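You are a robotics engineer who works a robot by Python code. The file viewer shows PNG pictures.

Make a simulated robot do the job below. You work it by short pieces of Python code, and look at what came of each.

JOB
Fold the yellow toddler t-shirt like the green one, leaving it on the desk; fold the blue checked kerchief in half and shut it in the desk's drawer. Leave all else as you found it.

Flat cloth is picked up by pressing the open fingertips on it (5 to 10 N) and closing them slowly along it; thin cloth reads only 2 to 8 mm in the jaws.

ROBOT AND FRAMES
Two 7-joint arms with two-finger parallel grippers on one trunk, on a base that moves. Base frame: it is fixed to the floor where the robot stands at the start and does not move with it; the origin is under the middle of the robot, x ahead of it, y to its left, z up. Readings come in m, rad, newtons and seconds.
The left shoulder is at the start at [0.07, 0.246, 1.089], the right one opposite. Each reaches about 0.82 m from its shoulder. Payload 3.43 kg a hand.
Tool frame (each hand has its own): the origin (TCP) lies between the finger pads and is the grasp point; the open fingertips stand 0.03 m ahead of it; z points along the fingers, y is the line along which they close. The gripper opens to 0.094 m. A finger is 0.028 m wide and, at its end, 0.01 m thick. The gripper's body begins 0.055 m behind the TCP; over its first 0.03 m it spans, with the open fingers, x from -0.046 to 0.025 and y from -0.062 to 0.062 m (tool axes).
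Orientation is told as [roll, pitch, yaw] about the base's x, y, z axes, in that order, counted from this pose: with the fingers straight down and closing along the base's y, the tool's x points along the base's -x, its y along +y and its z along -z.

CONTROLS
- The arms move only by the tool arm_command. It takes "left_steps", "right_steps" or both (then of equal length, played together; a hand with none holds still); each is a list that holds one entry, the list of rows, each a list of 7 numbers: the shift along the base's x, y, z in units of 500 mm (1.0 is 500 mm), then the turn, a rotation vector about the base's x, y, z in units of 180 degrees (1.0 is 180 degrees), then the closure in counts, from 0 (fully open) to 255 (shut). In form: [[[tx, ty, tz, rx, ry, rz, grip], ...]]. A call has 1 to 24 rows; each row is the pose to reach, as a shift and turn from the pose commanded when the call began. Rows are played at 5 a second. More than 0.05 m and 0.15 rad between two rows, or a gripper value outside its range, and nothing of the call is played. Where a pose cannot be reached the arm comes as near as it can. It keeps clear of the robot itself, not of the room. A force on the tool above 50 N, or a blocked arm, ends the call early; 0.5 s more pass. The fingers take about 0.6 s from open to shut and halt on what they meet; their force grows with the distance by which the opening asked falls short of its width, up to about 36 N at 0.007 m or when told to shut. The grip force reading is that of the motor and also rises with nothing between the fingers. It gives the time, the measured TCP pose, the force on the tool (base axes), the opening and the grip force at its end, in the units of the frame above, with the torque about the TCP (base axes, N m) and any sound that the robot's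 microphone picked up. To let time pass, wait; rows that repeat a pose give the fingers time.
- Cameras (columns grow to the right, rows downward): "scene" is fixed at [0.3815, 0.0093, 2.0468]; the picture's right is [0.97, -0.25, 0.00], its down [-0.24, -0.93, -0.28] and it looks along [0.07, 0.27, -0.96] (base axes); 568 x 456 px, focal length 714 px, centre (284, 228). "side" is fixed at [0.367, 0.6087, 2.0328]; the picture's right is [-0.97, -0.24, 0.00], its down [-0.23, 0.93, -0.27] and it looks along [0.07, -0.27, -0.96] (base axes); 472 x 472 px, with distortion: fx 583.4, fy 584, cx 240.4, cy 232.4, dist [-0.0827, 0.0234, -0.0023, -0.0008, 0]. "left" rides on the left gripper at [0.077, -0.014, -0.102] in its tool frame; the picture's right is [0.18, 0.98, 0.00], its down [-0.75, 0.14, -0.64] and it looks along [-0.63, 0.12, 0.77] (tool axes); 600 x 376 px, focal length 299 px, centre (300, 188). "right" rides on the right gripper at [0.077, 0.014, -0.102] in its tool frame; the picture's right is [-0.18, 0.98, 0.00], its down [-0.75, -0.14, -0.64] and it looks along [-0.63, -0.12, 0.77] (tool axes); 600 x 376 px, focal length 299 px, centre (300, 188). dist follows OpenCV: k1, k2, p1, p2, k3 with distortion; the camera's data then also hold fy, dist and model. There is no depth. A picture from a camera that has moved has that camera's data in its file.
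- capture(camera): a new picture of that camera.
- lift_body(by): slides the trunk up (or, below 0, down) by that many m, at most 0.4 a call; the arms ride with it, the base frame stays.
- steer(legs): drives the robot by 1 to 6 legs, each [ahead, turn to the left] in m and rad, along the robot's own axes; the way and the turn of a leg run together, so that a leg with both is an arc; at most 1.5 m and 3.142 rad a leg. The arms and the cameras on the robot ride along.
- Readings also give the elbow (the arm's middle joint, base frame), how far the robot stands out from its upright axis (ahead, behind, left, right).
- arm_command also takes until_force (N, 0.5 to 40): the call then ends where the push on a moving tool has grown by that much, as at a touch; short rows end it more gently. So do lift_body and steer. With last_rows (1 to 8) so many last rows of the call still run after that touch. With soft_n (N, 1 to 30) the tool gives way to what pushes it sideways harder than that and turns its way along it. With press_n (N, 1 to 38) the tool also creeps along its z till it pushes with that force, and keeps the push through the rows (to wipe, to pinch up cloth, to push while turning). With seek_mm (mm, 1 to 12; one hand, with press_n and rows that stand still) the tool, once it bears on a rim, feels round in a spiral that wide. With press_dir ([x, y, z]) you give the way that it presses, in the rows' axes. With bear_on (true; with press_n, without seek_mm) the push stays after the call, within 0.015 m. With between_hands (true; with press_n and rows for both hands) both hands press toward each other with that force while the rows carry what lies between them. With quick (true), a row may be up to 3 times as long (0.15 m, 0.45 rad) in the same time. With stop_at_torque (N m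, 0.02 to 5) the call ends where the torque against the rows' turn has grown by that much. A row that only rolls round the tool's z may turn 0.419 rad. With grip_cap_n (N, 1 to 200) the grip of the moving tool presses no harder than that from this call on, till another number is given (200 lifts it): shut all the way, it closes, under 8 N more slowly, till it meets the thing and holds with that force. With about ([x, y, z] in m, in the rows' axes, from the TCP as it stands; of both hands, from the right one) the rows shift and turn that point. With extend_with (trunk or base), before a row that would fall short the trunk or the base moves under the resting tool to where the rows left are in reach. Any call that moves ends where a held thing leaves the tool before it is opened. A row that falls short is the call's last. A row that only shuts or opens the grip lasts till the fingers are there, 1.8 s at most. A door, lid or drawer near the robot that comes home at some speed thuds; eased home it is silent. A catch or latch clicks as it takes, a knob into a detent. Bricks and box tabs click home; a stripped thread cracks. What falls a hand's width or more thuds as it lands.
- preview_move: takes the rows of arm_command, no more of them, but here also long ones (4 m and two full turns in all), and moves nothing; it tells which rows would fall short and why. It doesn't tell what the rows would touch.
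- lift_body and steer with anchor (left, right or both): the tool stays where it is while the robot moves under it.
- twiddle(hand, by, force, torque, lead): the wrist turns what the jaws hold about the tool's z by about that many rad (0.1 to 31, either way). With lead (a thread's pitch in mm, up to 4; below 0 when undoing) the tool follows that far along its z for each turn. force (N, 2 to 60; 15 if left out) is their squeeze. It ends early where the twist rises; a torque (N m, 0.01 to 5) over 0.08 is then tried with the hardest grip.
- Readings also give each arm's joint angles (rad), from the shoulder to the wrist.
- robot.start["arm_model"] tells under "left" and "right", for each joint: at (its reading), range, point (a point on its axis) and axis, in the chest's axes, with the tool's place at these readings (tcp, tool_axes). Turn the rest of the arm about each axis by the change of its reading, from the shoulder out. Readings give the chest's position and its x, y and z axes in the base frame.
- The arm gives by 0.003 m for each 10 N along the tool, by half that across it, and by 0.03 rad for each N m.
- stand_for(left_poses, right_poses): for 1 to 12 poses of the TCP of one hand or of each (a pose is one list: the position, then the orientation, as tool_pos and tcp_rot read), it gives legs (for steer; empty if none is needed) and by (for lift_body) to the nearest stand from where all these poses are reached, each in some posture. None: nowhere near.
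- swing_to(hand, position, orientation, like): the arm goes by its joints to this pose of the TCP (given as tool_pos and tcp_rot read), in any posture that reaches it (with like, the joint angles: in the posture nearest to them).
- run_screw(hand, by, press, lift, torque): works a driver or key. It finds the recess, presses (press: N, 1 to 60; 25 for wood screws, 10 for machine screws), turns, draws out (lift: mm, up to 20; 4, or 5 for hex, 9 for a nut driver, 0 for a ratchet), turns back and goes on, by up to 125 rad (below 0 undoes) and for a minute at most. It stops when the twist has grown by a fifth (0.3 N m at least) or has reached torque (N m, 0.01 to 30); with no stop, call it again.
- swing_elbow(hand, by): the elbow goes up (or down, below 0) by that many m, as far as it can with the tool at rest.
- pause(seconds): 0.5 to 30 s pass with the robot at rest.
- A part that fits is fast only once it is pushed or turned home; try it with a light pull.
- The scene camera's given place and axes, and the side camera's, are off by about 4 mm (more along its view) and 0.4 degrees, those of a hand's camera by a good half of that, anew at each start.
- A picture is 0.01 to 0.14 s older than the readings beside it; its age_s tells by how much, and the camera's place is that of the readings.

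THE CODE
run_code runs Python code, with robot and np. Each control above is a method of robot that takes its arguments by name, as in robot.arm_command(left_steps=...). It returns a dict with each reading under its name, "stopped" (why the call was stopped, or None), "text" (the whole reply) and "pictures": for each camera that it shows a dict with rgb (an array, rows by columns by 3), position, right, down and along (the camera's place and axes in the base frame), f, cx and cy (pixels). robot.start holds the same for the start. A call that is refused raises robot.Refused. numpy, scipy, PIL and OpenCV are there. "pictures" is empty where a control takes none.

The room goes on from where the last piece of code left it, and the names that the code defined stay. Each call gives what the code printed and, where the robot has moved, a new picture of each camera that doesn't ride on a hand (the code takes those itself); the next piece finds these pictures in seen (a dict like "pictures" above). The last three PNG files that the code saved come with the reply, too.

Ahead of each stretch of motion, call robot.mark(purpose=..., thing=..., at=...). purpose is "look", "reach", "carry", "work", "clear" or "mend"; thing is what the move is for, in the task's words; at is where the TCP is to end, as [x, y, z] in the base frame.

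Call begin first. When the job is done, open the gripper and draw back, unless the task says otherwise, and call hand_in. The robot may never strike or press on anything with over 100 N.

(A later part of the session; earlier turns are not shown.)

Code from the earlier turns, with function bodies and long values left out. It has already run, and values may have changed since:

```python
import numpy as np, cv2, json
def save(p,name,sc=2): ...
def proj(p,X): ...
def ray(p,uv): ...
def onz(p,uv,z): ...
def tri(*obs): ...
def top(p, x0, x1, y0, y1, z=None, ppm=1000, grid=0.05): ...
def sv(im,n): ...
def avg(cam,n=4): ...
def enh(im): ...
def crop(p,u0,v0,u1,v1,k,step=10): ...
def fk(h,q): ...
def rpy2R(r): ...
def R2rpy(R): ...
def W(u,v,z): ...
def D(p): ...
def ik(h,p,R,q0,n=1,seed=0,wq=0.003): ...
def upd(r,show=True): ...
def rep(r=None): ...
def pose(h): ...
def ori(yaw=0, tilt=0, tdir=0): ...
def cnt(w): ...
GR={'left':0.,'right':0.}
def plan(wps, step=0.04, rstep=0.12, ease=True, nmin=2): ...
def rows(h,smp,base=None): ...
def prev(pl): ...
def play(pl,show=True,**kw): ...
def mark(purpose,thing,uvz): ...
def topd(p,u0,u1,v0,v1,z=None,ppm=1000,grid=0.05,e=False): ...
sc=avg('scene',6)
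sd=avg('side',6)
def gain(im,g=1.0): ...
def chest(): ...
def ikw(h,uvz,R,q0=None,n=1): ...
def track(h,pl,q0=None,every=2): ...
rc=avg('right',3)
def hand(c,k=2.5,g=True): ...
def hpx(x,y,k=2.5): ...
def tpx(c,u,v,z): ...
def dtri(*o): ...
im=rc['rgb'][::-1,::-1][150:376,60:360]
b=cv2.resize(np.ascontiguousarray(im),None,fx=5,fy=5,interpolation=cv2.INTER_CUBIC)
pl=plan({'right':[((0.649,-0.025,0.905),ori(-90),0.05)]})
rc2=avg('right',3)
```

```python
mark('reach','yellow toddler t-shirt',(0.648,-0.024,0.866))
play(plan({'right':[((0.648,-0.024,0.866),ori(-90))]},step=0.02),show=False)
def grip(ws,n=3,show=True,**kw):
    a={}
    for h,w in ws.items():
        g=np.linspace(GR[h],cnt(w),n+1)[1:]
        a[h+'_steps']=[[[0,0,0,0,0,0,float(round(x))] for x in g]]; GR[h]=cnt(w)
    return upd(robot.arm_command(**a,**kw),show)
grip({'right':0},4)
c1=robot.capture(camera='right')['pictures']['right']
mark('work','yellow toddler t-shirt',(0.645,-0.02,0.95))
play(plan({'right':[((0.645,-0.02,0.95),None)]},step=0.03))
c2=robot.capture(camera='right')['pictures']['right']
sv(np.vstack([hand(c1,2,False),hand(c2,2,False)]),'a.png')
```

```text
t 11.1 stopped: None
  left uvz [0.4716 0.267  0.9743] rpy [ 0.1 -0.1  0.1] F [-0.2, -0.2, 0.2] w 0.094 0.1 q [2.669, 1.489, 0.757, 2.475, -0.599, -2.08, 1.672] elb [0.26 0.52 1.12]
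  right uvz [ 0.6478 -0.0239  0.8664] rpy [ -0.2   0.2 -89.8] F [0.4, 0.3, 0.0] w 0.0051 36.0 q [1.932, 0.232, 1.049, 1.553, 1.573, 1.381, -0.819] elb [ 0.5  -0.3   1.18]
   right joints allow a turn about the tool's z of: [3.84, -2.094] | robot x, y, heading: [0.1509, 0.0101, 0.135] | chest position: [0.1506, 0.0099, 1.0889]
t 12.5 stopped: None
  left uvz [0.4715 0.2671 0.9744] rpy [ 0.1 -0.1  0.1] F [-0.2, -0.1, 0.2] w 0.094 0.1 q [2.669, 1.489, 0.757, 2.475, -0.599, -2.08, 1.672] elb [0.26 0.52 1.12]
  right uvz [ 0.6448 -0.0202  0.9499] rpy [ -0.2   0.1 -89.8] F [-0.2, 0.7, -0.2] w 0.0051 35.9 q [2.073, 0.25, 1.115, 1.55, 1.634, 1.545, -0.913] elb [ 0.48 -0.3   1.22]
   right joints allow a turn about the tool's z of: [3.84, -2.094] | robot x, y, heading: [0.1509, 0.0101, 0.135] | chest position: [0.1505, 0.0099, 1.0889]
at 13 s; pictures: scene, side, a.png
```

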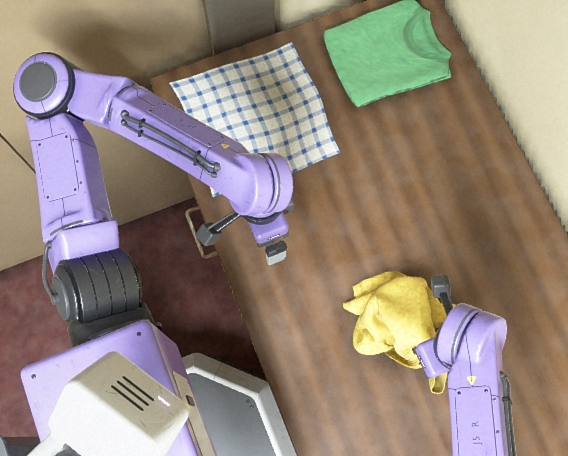

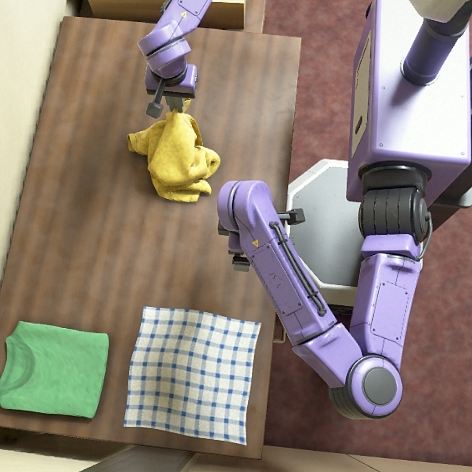

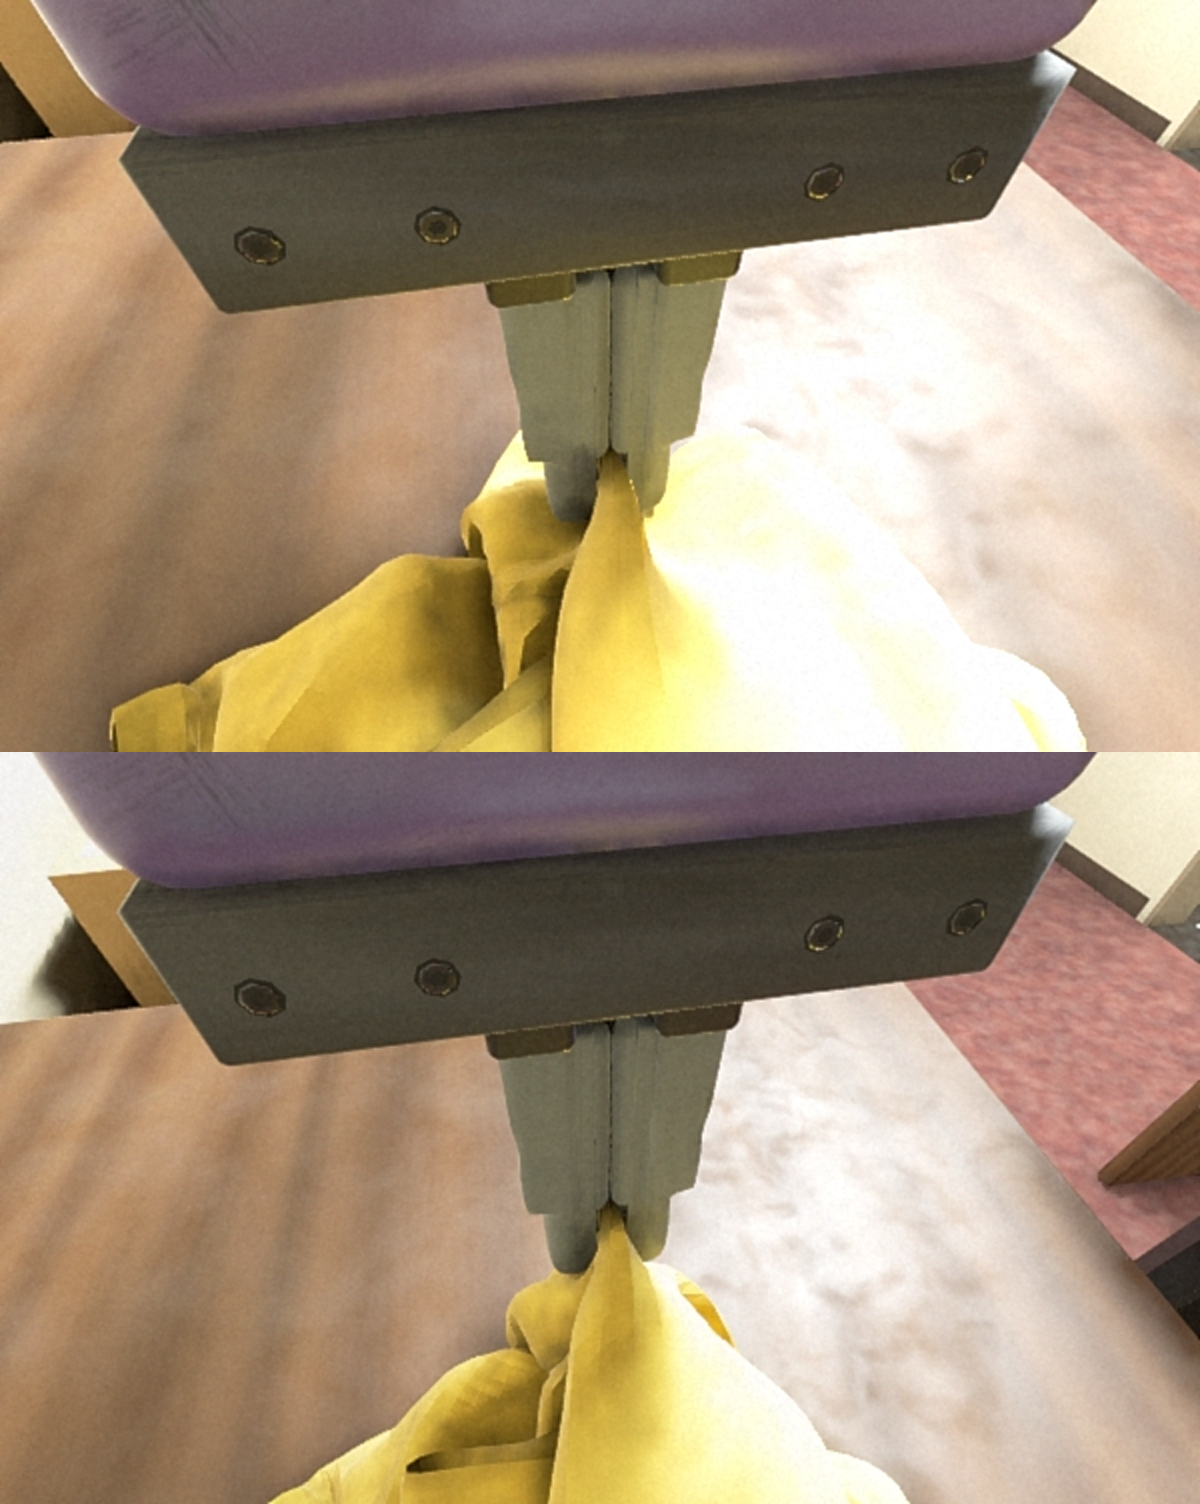

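```python
pl=plan({'right':[((0.64,0.02,1.15),ori(-90,25,90)),((0.62,0.04,1.42),ori(-90,60,90))]},step=0.035)
print(track('right',pl['right'])); r=prev(pl)
```

```text
(0.0, array([ 2.32,  0.2 ,  1.73,  0.79,  2.11,  1.7 , -1.08]), array([ 0.43, -0.28,  1.29]))
16 rows; preview: every row is in reach
at 13 s; pictures: scene, side
```

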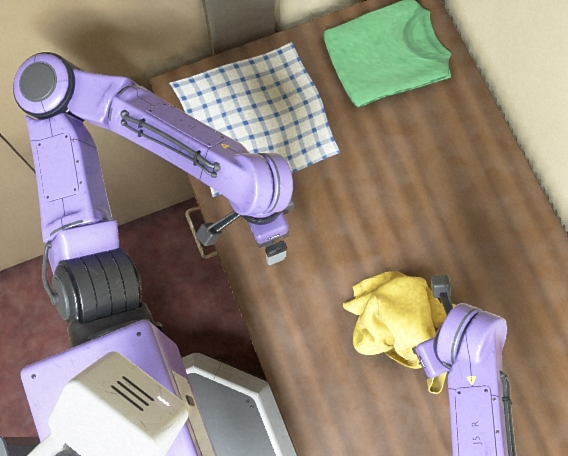

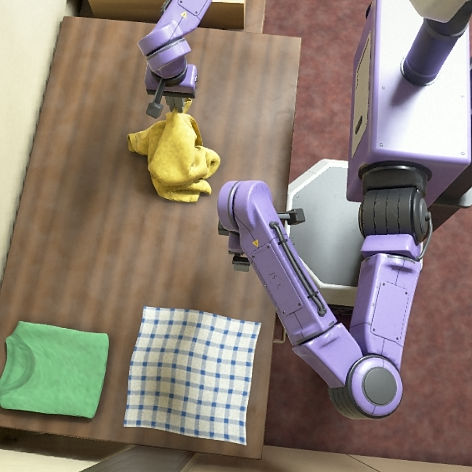

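```python
mark('work','yellow toddler t-shirt',(0.62,0.04,1.42))
play(pl)
sc=avg('scene',3);sd=avg('side',3);lc=avg('left',2);rc=avg('right',2)
sv(crop(sd,60,0,300,240,5,20),'a.png')
sv(np.vstack([hand(lc,1.6,False),hand(rc,1.6,False)]),'b.png')
```

```text
t 16.9 stopped: None
  left uvz [0.4716 0.267  0.9743] rpy [ 0.1 -0.1  0.1] F [-0.1, -0.3, 0.0] w 0.094 0.1 q [2.667, 1.491, 0.756, 2.477, -0.602, -2.079, 1.672] elb [0.26 0.52 1.12]
  right uvz [0.6197 0.04   1.4197] rpy [  0.1  60.1 -90.2] F [-0.7, 1.0, -2.2] w 0.0051 35.9 q [2.311, 0.208, 1.752, 0.812, 2.089, 1.689, -1.063] elb [ 0.43 -0.29  1.29]
   right joints allow a turn about the tool's z of: [4.189, -1.92] | robot x, y, heading: [0.1509, 0.0101, 0.135] | chest position: [0.1506, 0.0099, 1.0897]
at 18 s; pictures: scene, side, a.png, b.png
```

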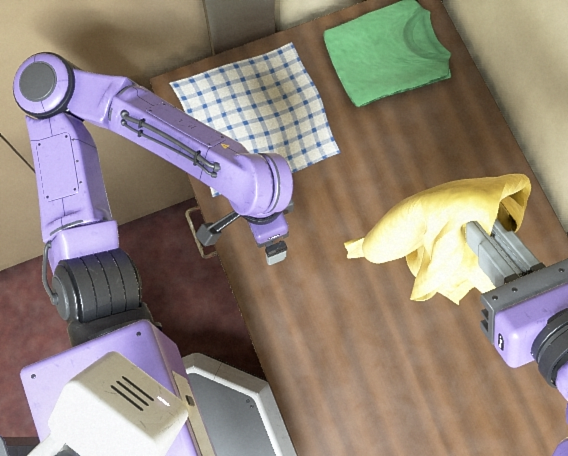

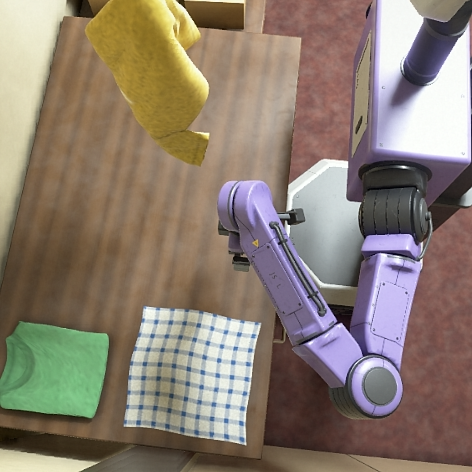

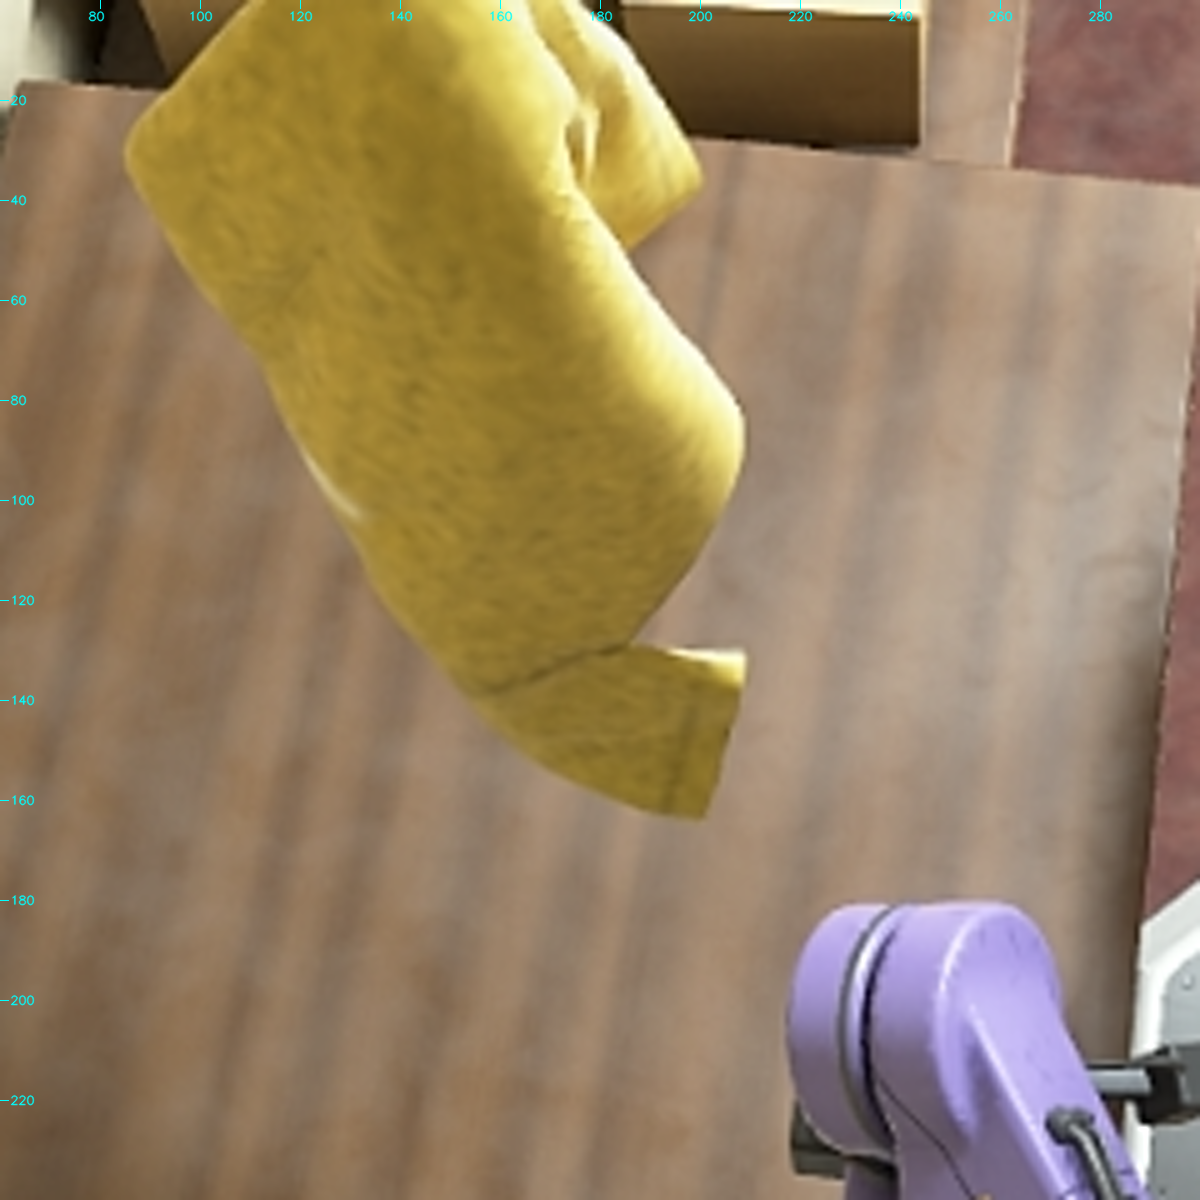

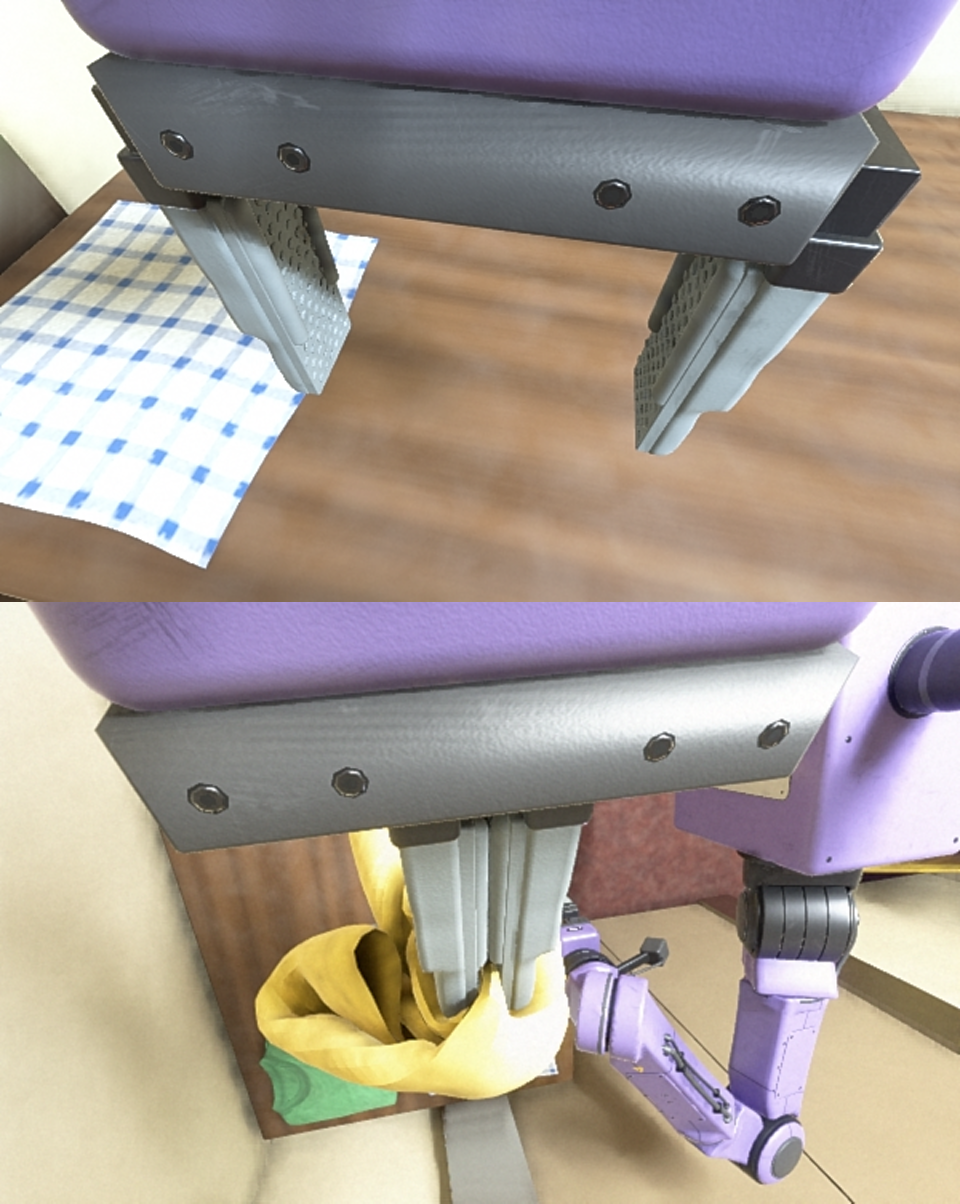

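```python
sv(gain(crop(sc,330,150,550,320,6.5,20)),'a.png')
sv(gain(crop(dict(rgb=np.ascontiguousarray(rc['rgb'][::-1,::-1])),140,130,380,330,6,20)),'b.png')
print('sleeve tip',dtri((sc,(348,258)),(sd,(209,131))),dtri((sc,(344,244)),(sd,(201,164))))
```

```text
sleeve tip (array([0.5419, 0.1312, 1.1358]), [[1.3, -0.4], [1.0, 0.3]]) (array([0.5561, 0.1648, 1.0688]), [[0.8, -0.2], [0.6, 0.2]])
at 18 s; pictures: a.png, b.png
```

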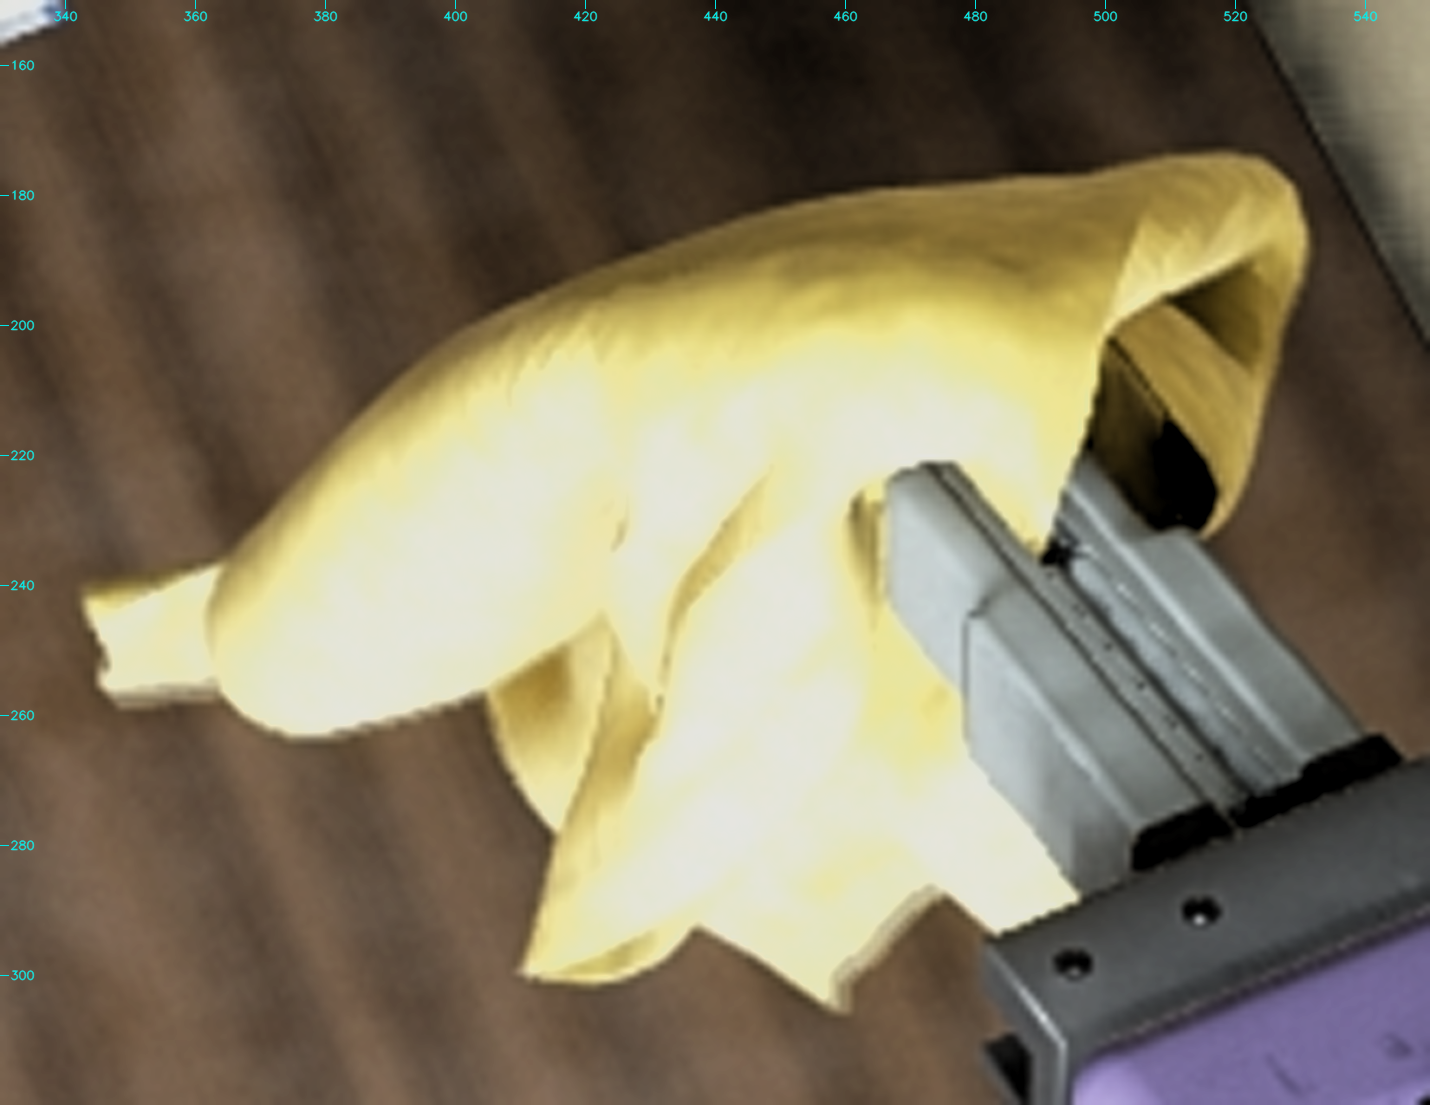

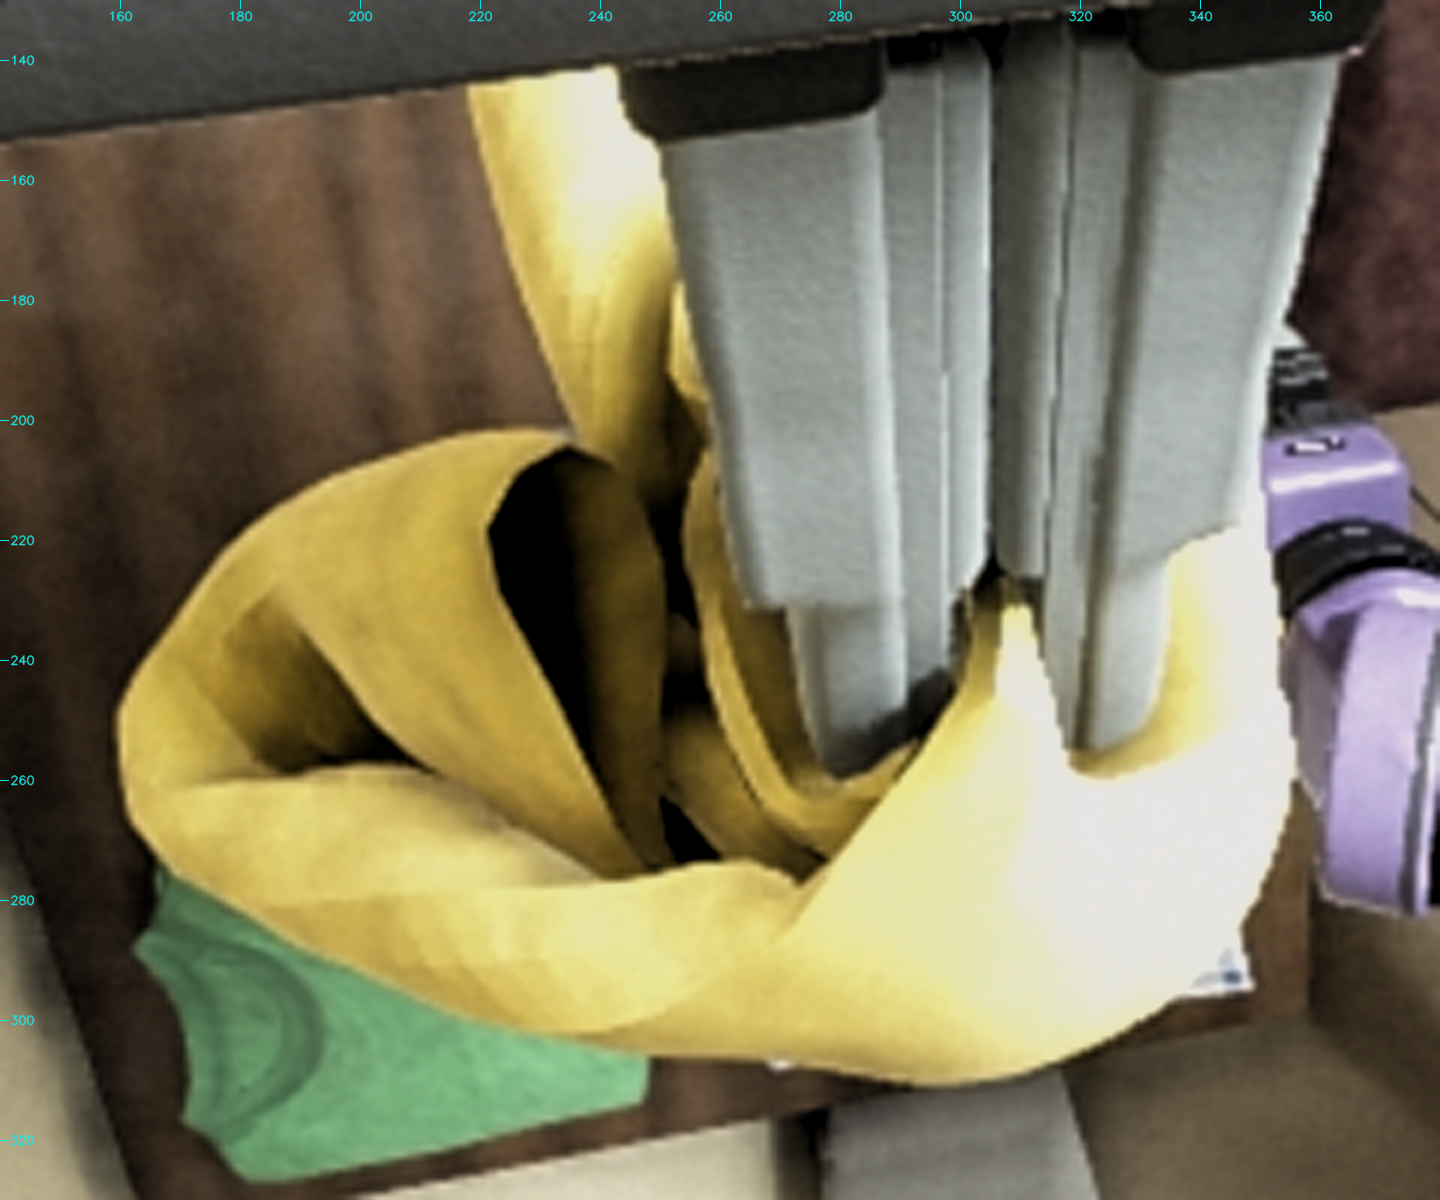

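```python
def rpx(x,y): return (600-x,376-y)
print('far loop',dtri((sc,(529,180)),(sd,(86,30))), dtri((sc,(529,180)),(sd,(86,30)),(rc,rpx(160,262))))
print('near corner',dtri((sc,(411,300)),(sd,(200,36))))
print('bulge',dtri((sc,(366,255)),(sd,(208,86))))
print('loop end',dtri((sc,(515,232)),(rc,rpx(232,202))))
print('hem kink',dtri((sc,(500,202)),(rc,rpx(272,280))))
for z in (1.3,1.2,1.1,1.0,0.9): print(z,[D(onz(sc,p,z)).round(3) for p in ((411,300),(459,305),(406,256))], proj(sd,W(0.62,0.05,z)).round(), proj(sc,W(0.62,0.05,z)).round())
```

```text
far loop (array([0.7091, 0.0969, 1.3472]), [[-1.2, 0.5], [-0.9, -0.3]]) (array([0.7094, 0.0974, 1.3489]), [[-0.7, -0.6], [-1.5, -0.7], [-2.6, 1.9]])
near corner (array([0.5626, 0.0366, 1.2666]), [[0.1, -0.0], [0.0, 0.1]])
bulge (array([0.5425, 0.1066, 1.242 ]), [[0.2, -0.1], [0.2, 0.1]])
loop end (array([0.6513, 0.0456, 1.3938]), [[-0.2, 0.5], [0.5, -0.9]])
hem kink (array([0.6372, 0.0715, 1.4275]), [[-0.6, 0.9], [1.4, -1.9]])
1.3 [array([0.555, 0.033, 1.3  ]), array([0.599, 0.009, 1.3  ]), array([0.57 , 0.079, 1.3  ])] [159.  27.] [460. 263.]
1.2 [array([0.578, 0.043, 1.2  ]), array([0.629, 0.016, 1.2  ]), array([0.595, 0.095, 1.2  ])] [167.  64.] [440. 282.]
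1.1 [array([0.602, 0.053, 1.1  ]), array([0.658, 0.023, 1.1  ]), array([0.621, 0.111, 1.1  ])] [173.  95.] [424. 297.]
1.0 [array([0.625, 0.063, 1.   ]), array([0.688, 0.03 , 1.   ]), array([0.646, 0.127, 1.   ])] [179. 120.] [412. 309.]
0.9 [array([0.649, 0.073, 0.9  ]), array([0.717, 0.036, 0.9  ]), array([0.672, 0.143, 0.9  ])] [184. 142.] [401. 320.]
at 18 s; pictures: none, as the robot has not moved
```

```python
pl=plan({'left':[((0.52,0.31,1.24),ori(0,85,-90))]})
print(track('left',pl['left'])); r=prev(pl)
print('pillar',dtri((sc,(213,53)),(sd,(132,444))),dtri((sc,(275,31)),(sd,(195,451))),dtri((sc,(213,53)),(sd,(195,451))),dtri((sc,(275,31)),(sd,(132,444))))
```

```text
(0.0, array([ 2.88,  1.67,  0.82,  1.82,  0.39, -1.74,  1.12]), array([0.24, 0.53, 1.08]))
15 rows; preview: every row is in reach
pillar (array([0.5784, 0.659 , 0.8467]), [[29.1, -17.4], [33.5, -0.3]]) (array([0.5756, 0.6451, 0.8763]), [[-32.5, 2.8], [-28.9, -13.5]]) (array([0.521 , 0.6703, 0.8026]), [[0.8, -0.2], [0.8, 0.2]]) (array([0.6507, 0.6719, 0.7989]), [[0.2, -0.1], [0.2, 0.1]])
at 18 s; pictures: scene, side
```

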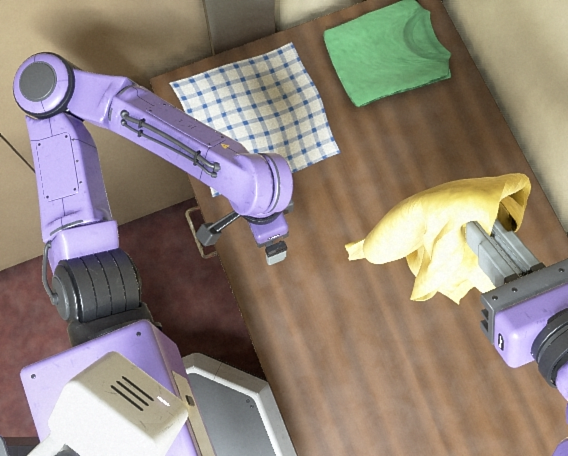

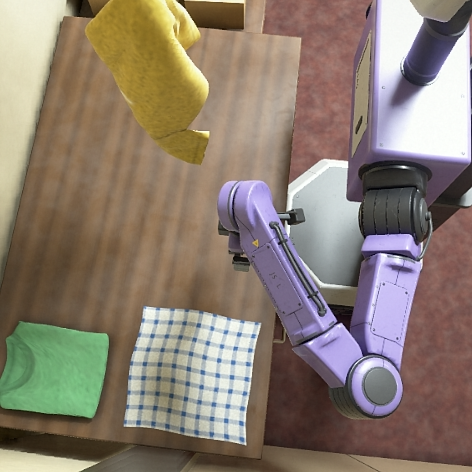

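```python
mark('reach','yellow toddler t-shirt',(0.52,0.31,1.24))
play(pl)
lc=avg('left',3)
def upright(c,k=2.2):
    # rotate the picture by quarter turns so that world up is up
    a=np.array([c['right'][2],c['down'][2]]); im=c['rgb']
    if abs(a[0])>abs(a[1]): im=np.rot90(im,1 if a[0]>0 else -1)
    elif a[1]>0: im=im[::-1,::-1]
    return cv2.resize(np.ascontiguousarray(im),None,fx=k,fy=k,interpolation=cv2.INTER_CUBIC)
sv(upright(lc),'a.png')
```

```text
t 22.4 stopped: None
  left uvz [0.5201 0.3096 1.2404] rpy [-84.8  -0.2  -0.2] F [-0.6, -3.2, -5.1] w 0.094 0.0 q [2.651, 1.653, 1.031, 1.815, 0.415, -1.742, 1.094] elb [0.23 0.53 1.08]
  right uvz [0.62   0.0402 1.4193] rpy [  0.1  60.1 -90.2] F [-0.9, 0.4, -1.9] w 0.0051 36.1 q [2.321, 0.209, 1.726, 0.813, 2.119, 1.682, -1.068] elb [ 0.43 -0.29  1.29]
   left joints allow a turn about the tool's z of: [4.014, -1.92] | robot x, y, heading: [0.1509, 0.0101, 0.135] | chest position: [0.1506, 0.01, 1.0896]
at 22 s; pictures: scene, side, a.png
```

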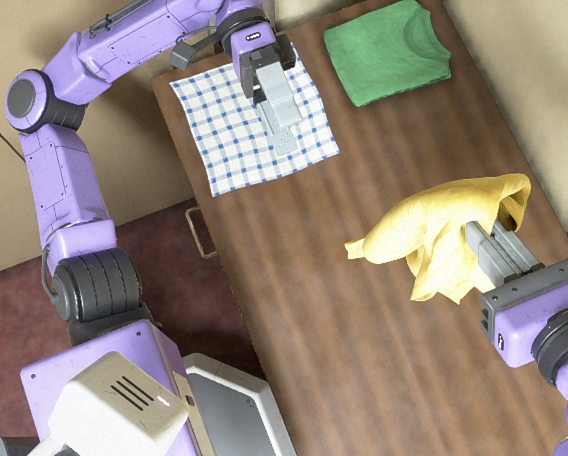

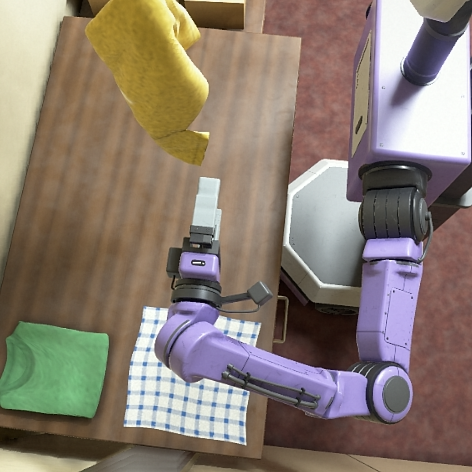

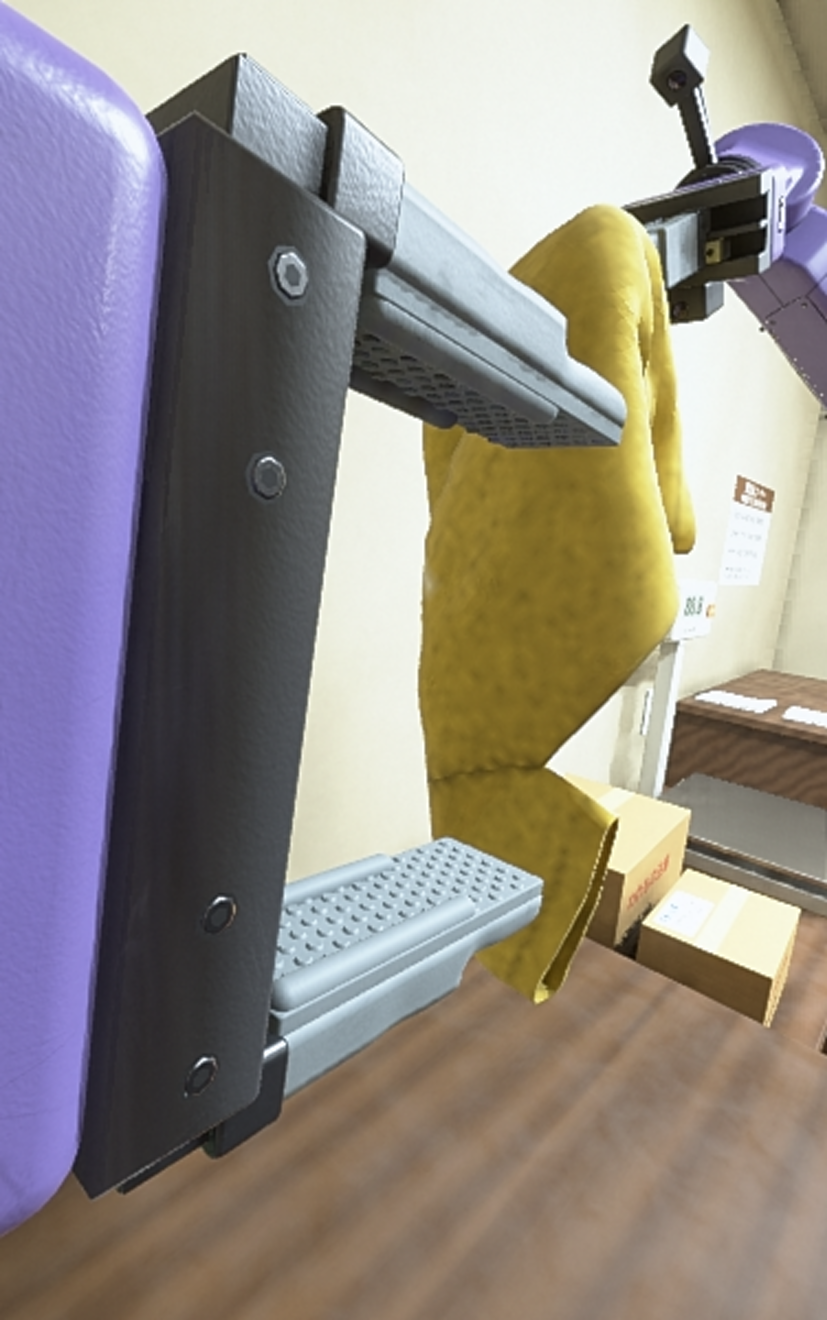

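```python
def upx(c,x,y,k=2.2):
    a=np.array([c['right'][2],c['down'][2]])
    if abs(a[0])>abs(a[1]): return (600-y/k,x/k) if a[0]>0 else (y/k,376-x/k)
    return (600-x/k,376-y/k) if a[1]>0 else (x/k,y/k)
print('cuff under',dtri((lc,upx(lc,614,820)),(sd,(209,131))),dtri((lc,upx(lc,614,820)),(sd,(209,131)),(sc,(348,258))))
print('cuff top',dtri((lc,upx(lc,541,1002)),(sd,(201,164))),dtri((lc,upx(lc,541,1002)),(sd,(201,164)),(sc,(344,243))))
print('armpit',dtri((lc,upx(lc,547,768)),(sd,(186,129))))
print('shoulder',dtri((lc,upx(lc,428,780)),(sd,(155,139))))
print('bulge',dtri((lc,upx(lc,678,615)),(sd,(208,86))))
print('near corner',dtri((lc,upx(lc,690,550)),(sd,(200,36))))
print('collar?',dtri((lc,upx(lc,428,585)),(sd,(126,98))))
im=upright(lc,5)[400:2400,850:1700]
sv(enh(np.ascontiguousarray(im)),'a.png')
```

```text
cuff under (array([0.5454, 0.1373, 1.1465]), [[0.4, -3.5], [-1.9, 0.6]]) (array([0.5441, 0.1328, 1.1424]), [[3.4, -6.1], [-0.6, -0.7], [2.8, -3.3]])
cuff top (array([0.5592, 0.1621, 1.0612]), [[0.1, -1.2], [-0.6, 0.3]]) (array([0.5572, 0.1658, 1.0656]), [[-0.9, -1.6], [0.0, 1.4], [1.1, 0.3]])
armpit (array([0.5795, 0.1446, 1.1625]), [[0.0, -1.1], [-0.6, 0.3]])
shoulder (array([0.6326, 0.1613, 1.1443]), [[-0.2, -2.9], [-1.6, 1.2]])
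bulge (array([0.5445, 0.1042, 1.237 ]), [[0.1, -1.3], [-0.8, 0.2]])
near corner (array([0.5647, 0.0377, 1.2671]), [[0.0, -2.0], [-1.4, 0.4]])
collar? (array([0.6655, 0.138 , 1.2377]), [[-0.0, -0.3], [-0.2, 0.2]])
at 22 s; pictures: a.png
```

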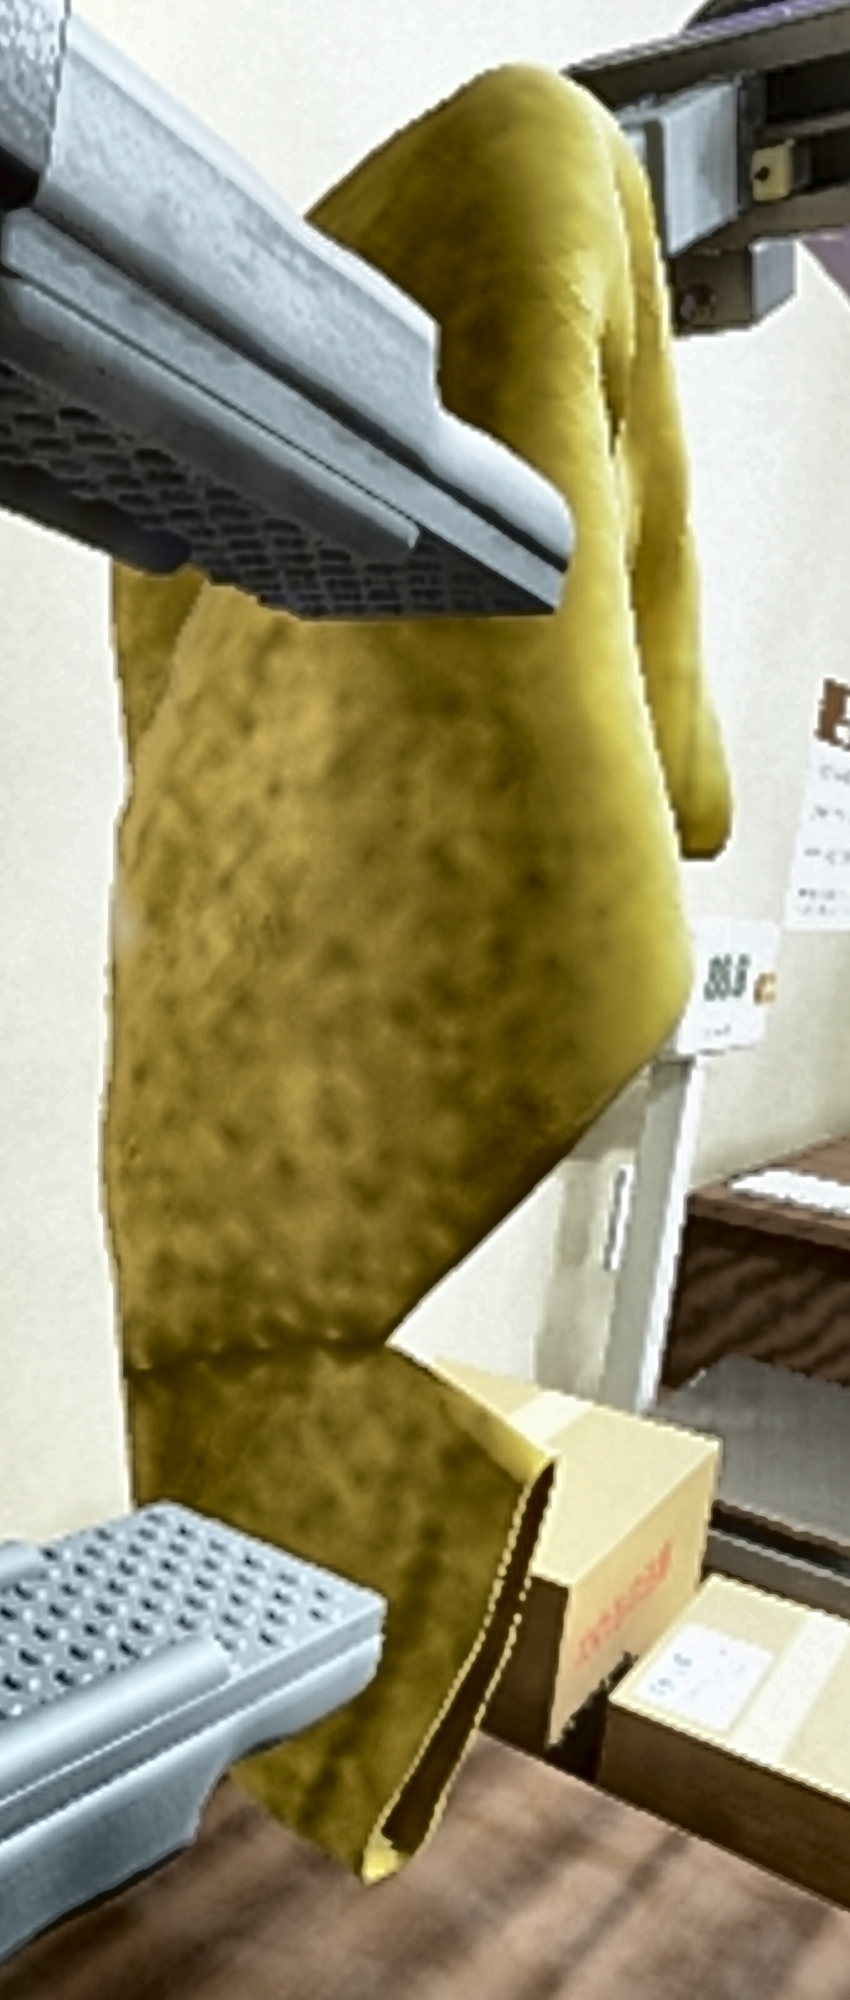

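```python
pl=plan({'left':[((0.575,0.27,1.15),ori(-55,65,-55),0.07)],'right':[((0.58,0.02,1.42),ori(-150,60,30))]},rstep=0.1)
print(track('left',pl['left']),track('right',pl['right'])); r=prev(pl)
if 'every row' in r['text']:
    mark('reach','yellow toddler t-shirt',(0.575,0.27,1.15))
    play(pl)
    sc=avg('scene',3);sd=avg('side',3);lc=avg('left',2);rc=avg('right',2)
    sv(upright(lc),'a.png'); sv(crop(sd,60,0,300,240,4,20),'b.png')
```

```text
(0.0, array([ 2.71,  1.79,  0.99,  2.19, -0.6 , -1.28, -0.06]), array([0.22, 0.52, 1.05])) (0.0, array([2.8 , 0.36, 1.39, 1.41, 1.68, 1.36, 0.29]), array([ 0.32, -0.33,  1.35]))
18 rows; preview: every row is in reach
t 26.5 stopped: None
  left uvz [0.5742 0.2699 1.1496] rpy [ -0.7 -65.4 -54.5] F [-0.3, -1.6, -4.6] w 0.0709 0.1 q [2.615, 1.782, 1.079, 2.192, -0.574, -1.257, -0.091] elb [0.21 0.52 1.05]
  right uvz [0.5803 0.0203 1.4206] rpy [  -0.2   60.  -149.8] F [-2.2, 0.0, -2.6] w 0.005 36.3 q [2.752, 0.368, 1.459, 1.398, 1.613, 1.4, 0.288] elb [ 0.33 -0.33  1.35]
   left joints allow a turn about the tool's z of: [2.967, -3.142] | right joints allow a turn about the tool's z of: [2.618, -3.142] | robot x, y, heading: [0.1509, 0.0101, 0.135] | chest position: [0.1504, 0.01, 1.0889]
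at 28 s; pictures: scene, side, a.png, b.png
```

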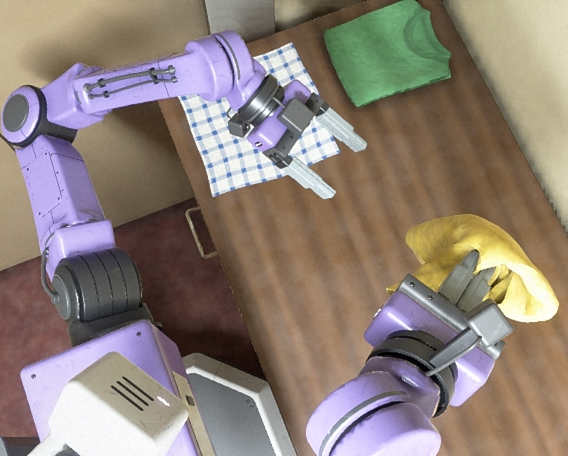

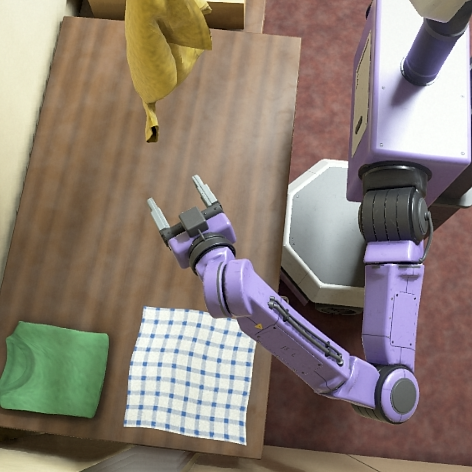

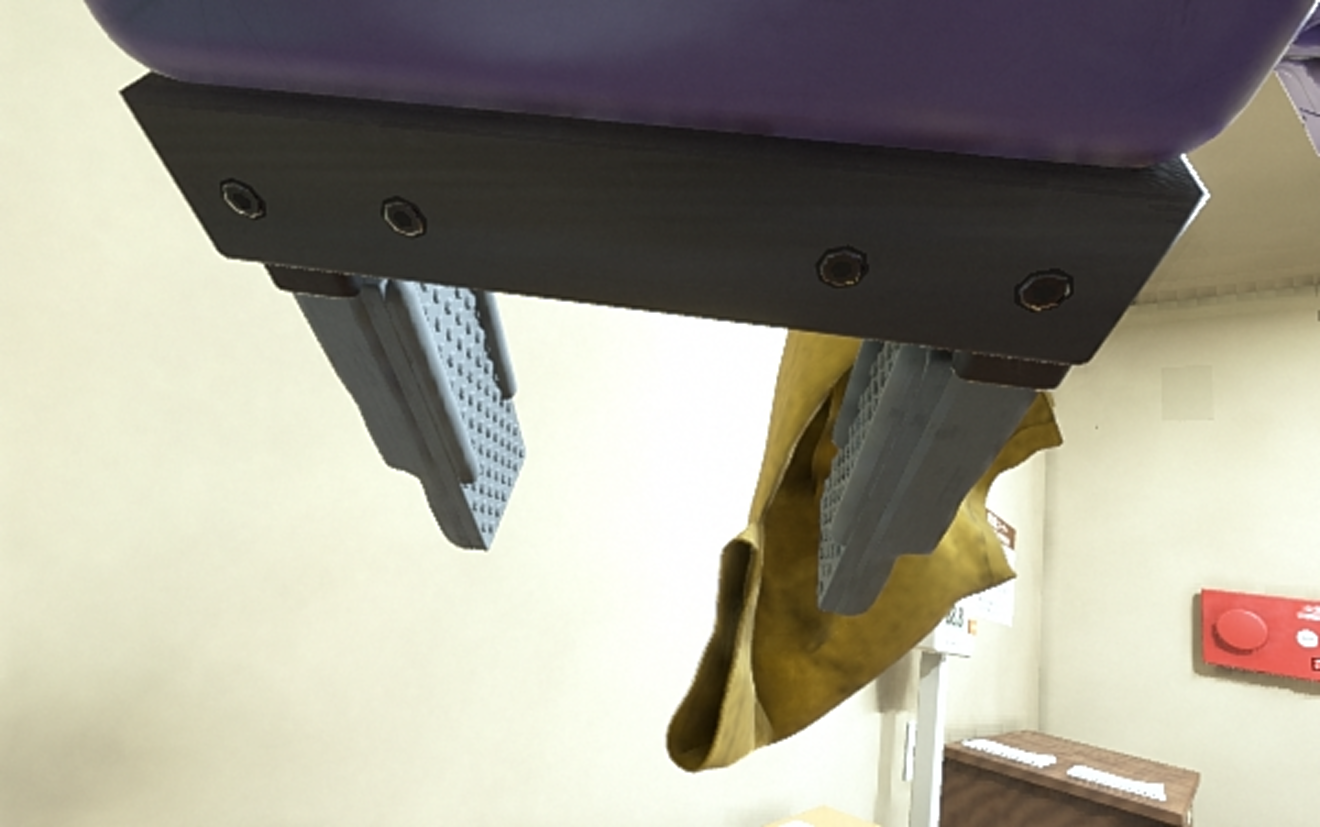

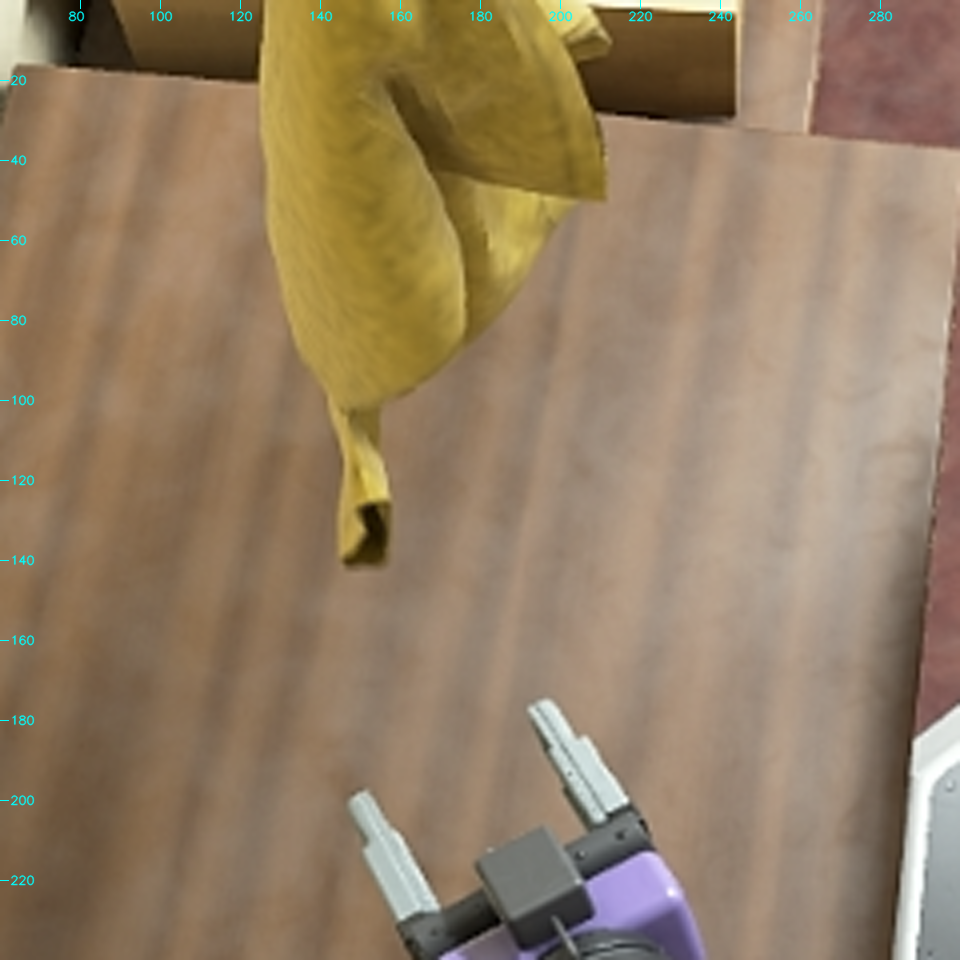

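```python
print('cuff hi',dtri((lc,upx(lc,740,540)),(sd,(154,125.5))))
print('cuff lo',dtri((lc,upx(lc,692,770)),(sd,(151,141))))
print('armpit',dtri((lc,upx(lc,755,522)),(sd,(146,102))))
print('c1',dtri((lc,upx(lc,1061,444)),(sd,(211,50))),dtri((lc,upx(lc,1015,575)),(sd,(211,50))))
print('c2',dtri((lc,upx(lc,1015,575)),(sd,(204,50))))
print('c3',dtri((sc,(387,291)),(sd,(211,50))))
sv(gain(crop(sc,370,190,568,340,6.5,20)),'a.png')
sv(gain(upright(rc,2.2)),'b.png')
```

```text
cuff hi (array([0.6377, 0.137 , 1.1456]), [[-3.1, -0.3], [-1.5, 0.8]])
cuff lo (array([0.656 , 0.1242, 1.0549]), [[-0.4, -0.1], [-0.2, 0.2]])
armpit (array([0.6547, 0.1013, 1.1582]), [[-2.4, -0.2], [-1.3, 0.7]])
c1 (array([0.5486, 0.0266, 1.2164]), [[0.9, 0.0], [0.5, 0.0]]) (array([ 0.5645, -0.0092,  1.1583]), [[-8.1, -1.0], [-4.5, 0.5]])
c2 (array([ 0.5706, -0.0092,  1.1584]), [[-1.8, -0.3], [-1.0, 0.1]])
c3 (array([0.5433, 0.0563, 1.2621]), [[0.2, -0.0], [0.1, 0.1]])
at 28 s; pictures: a.png, b.png
```

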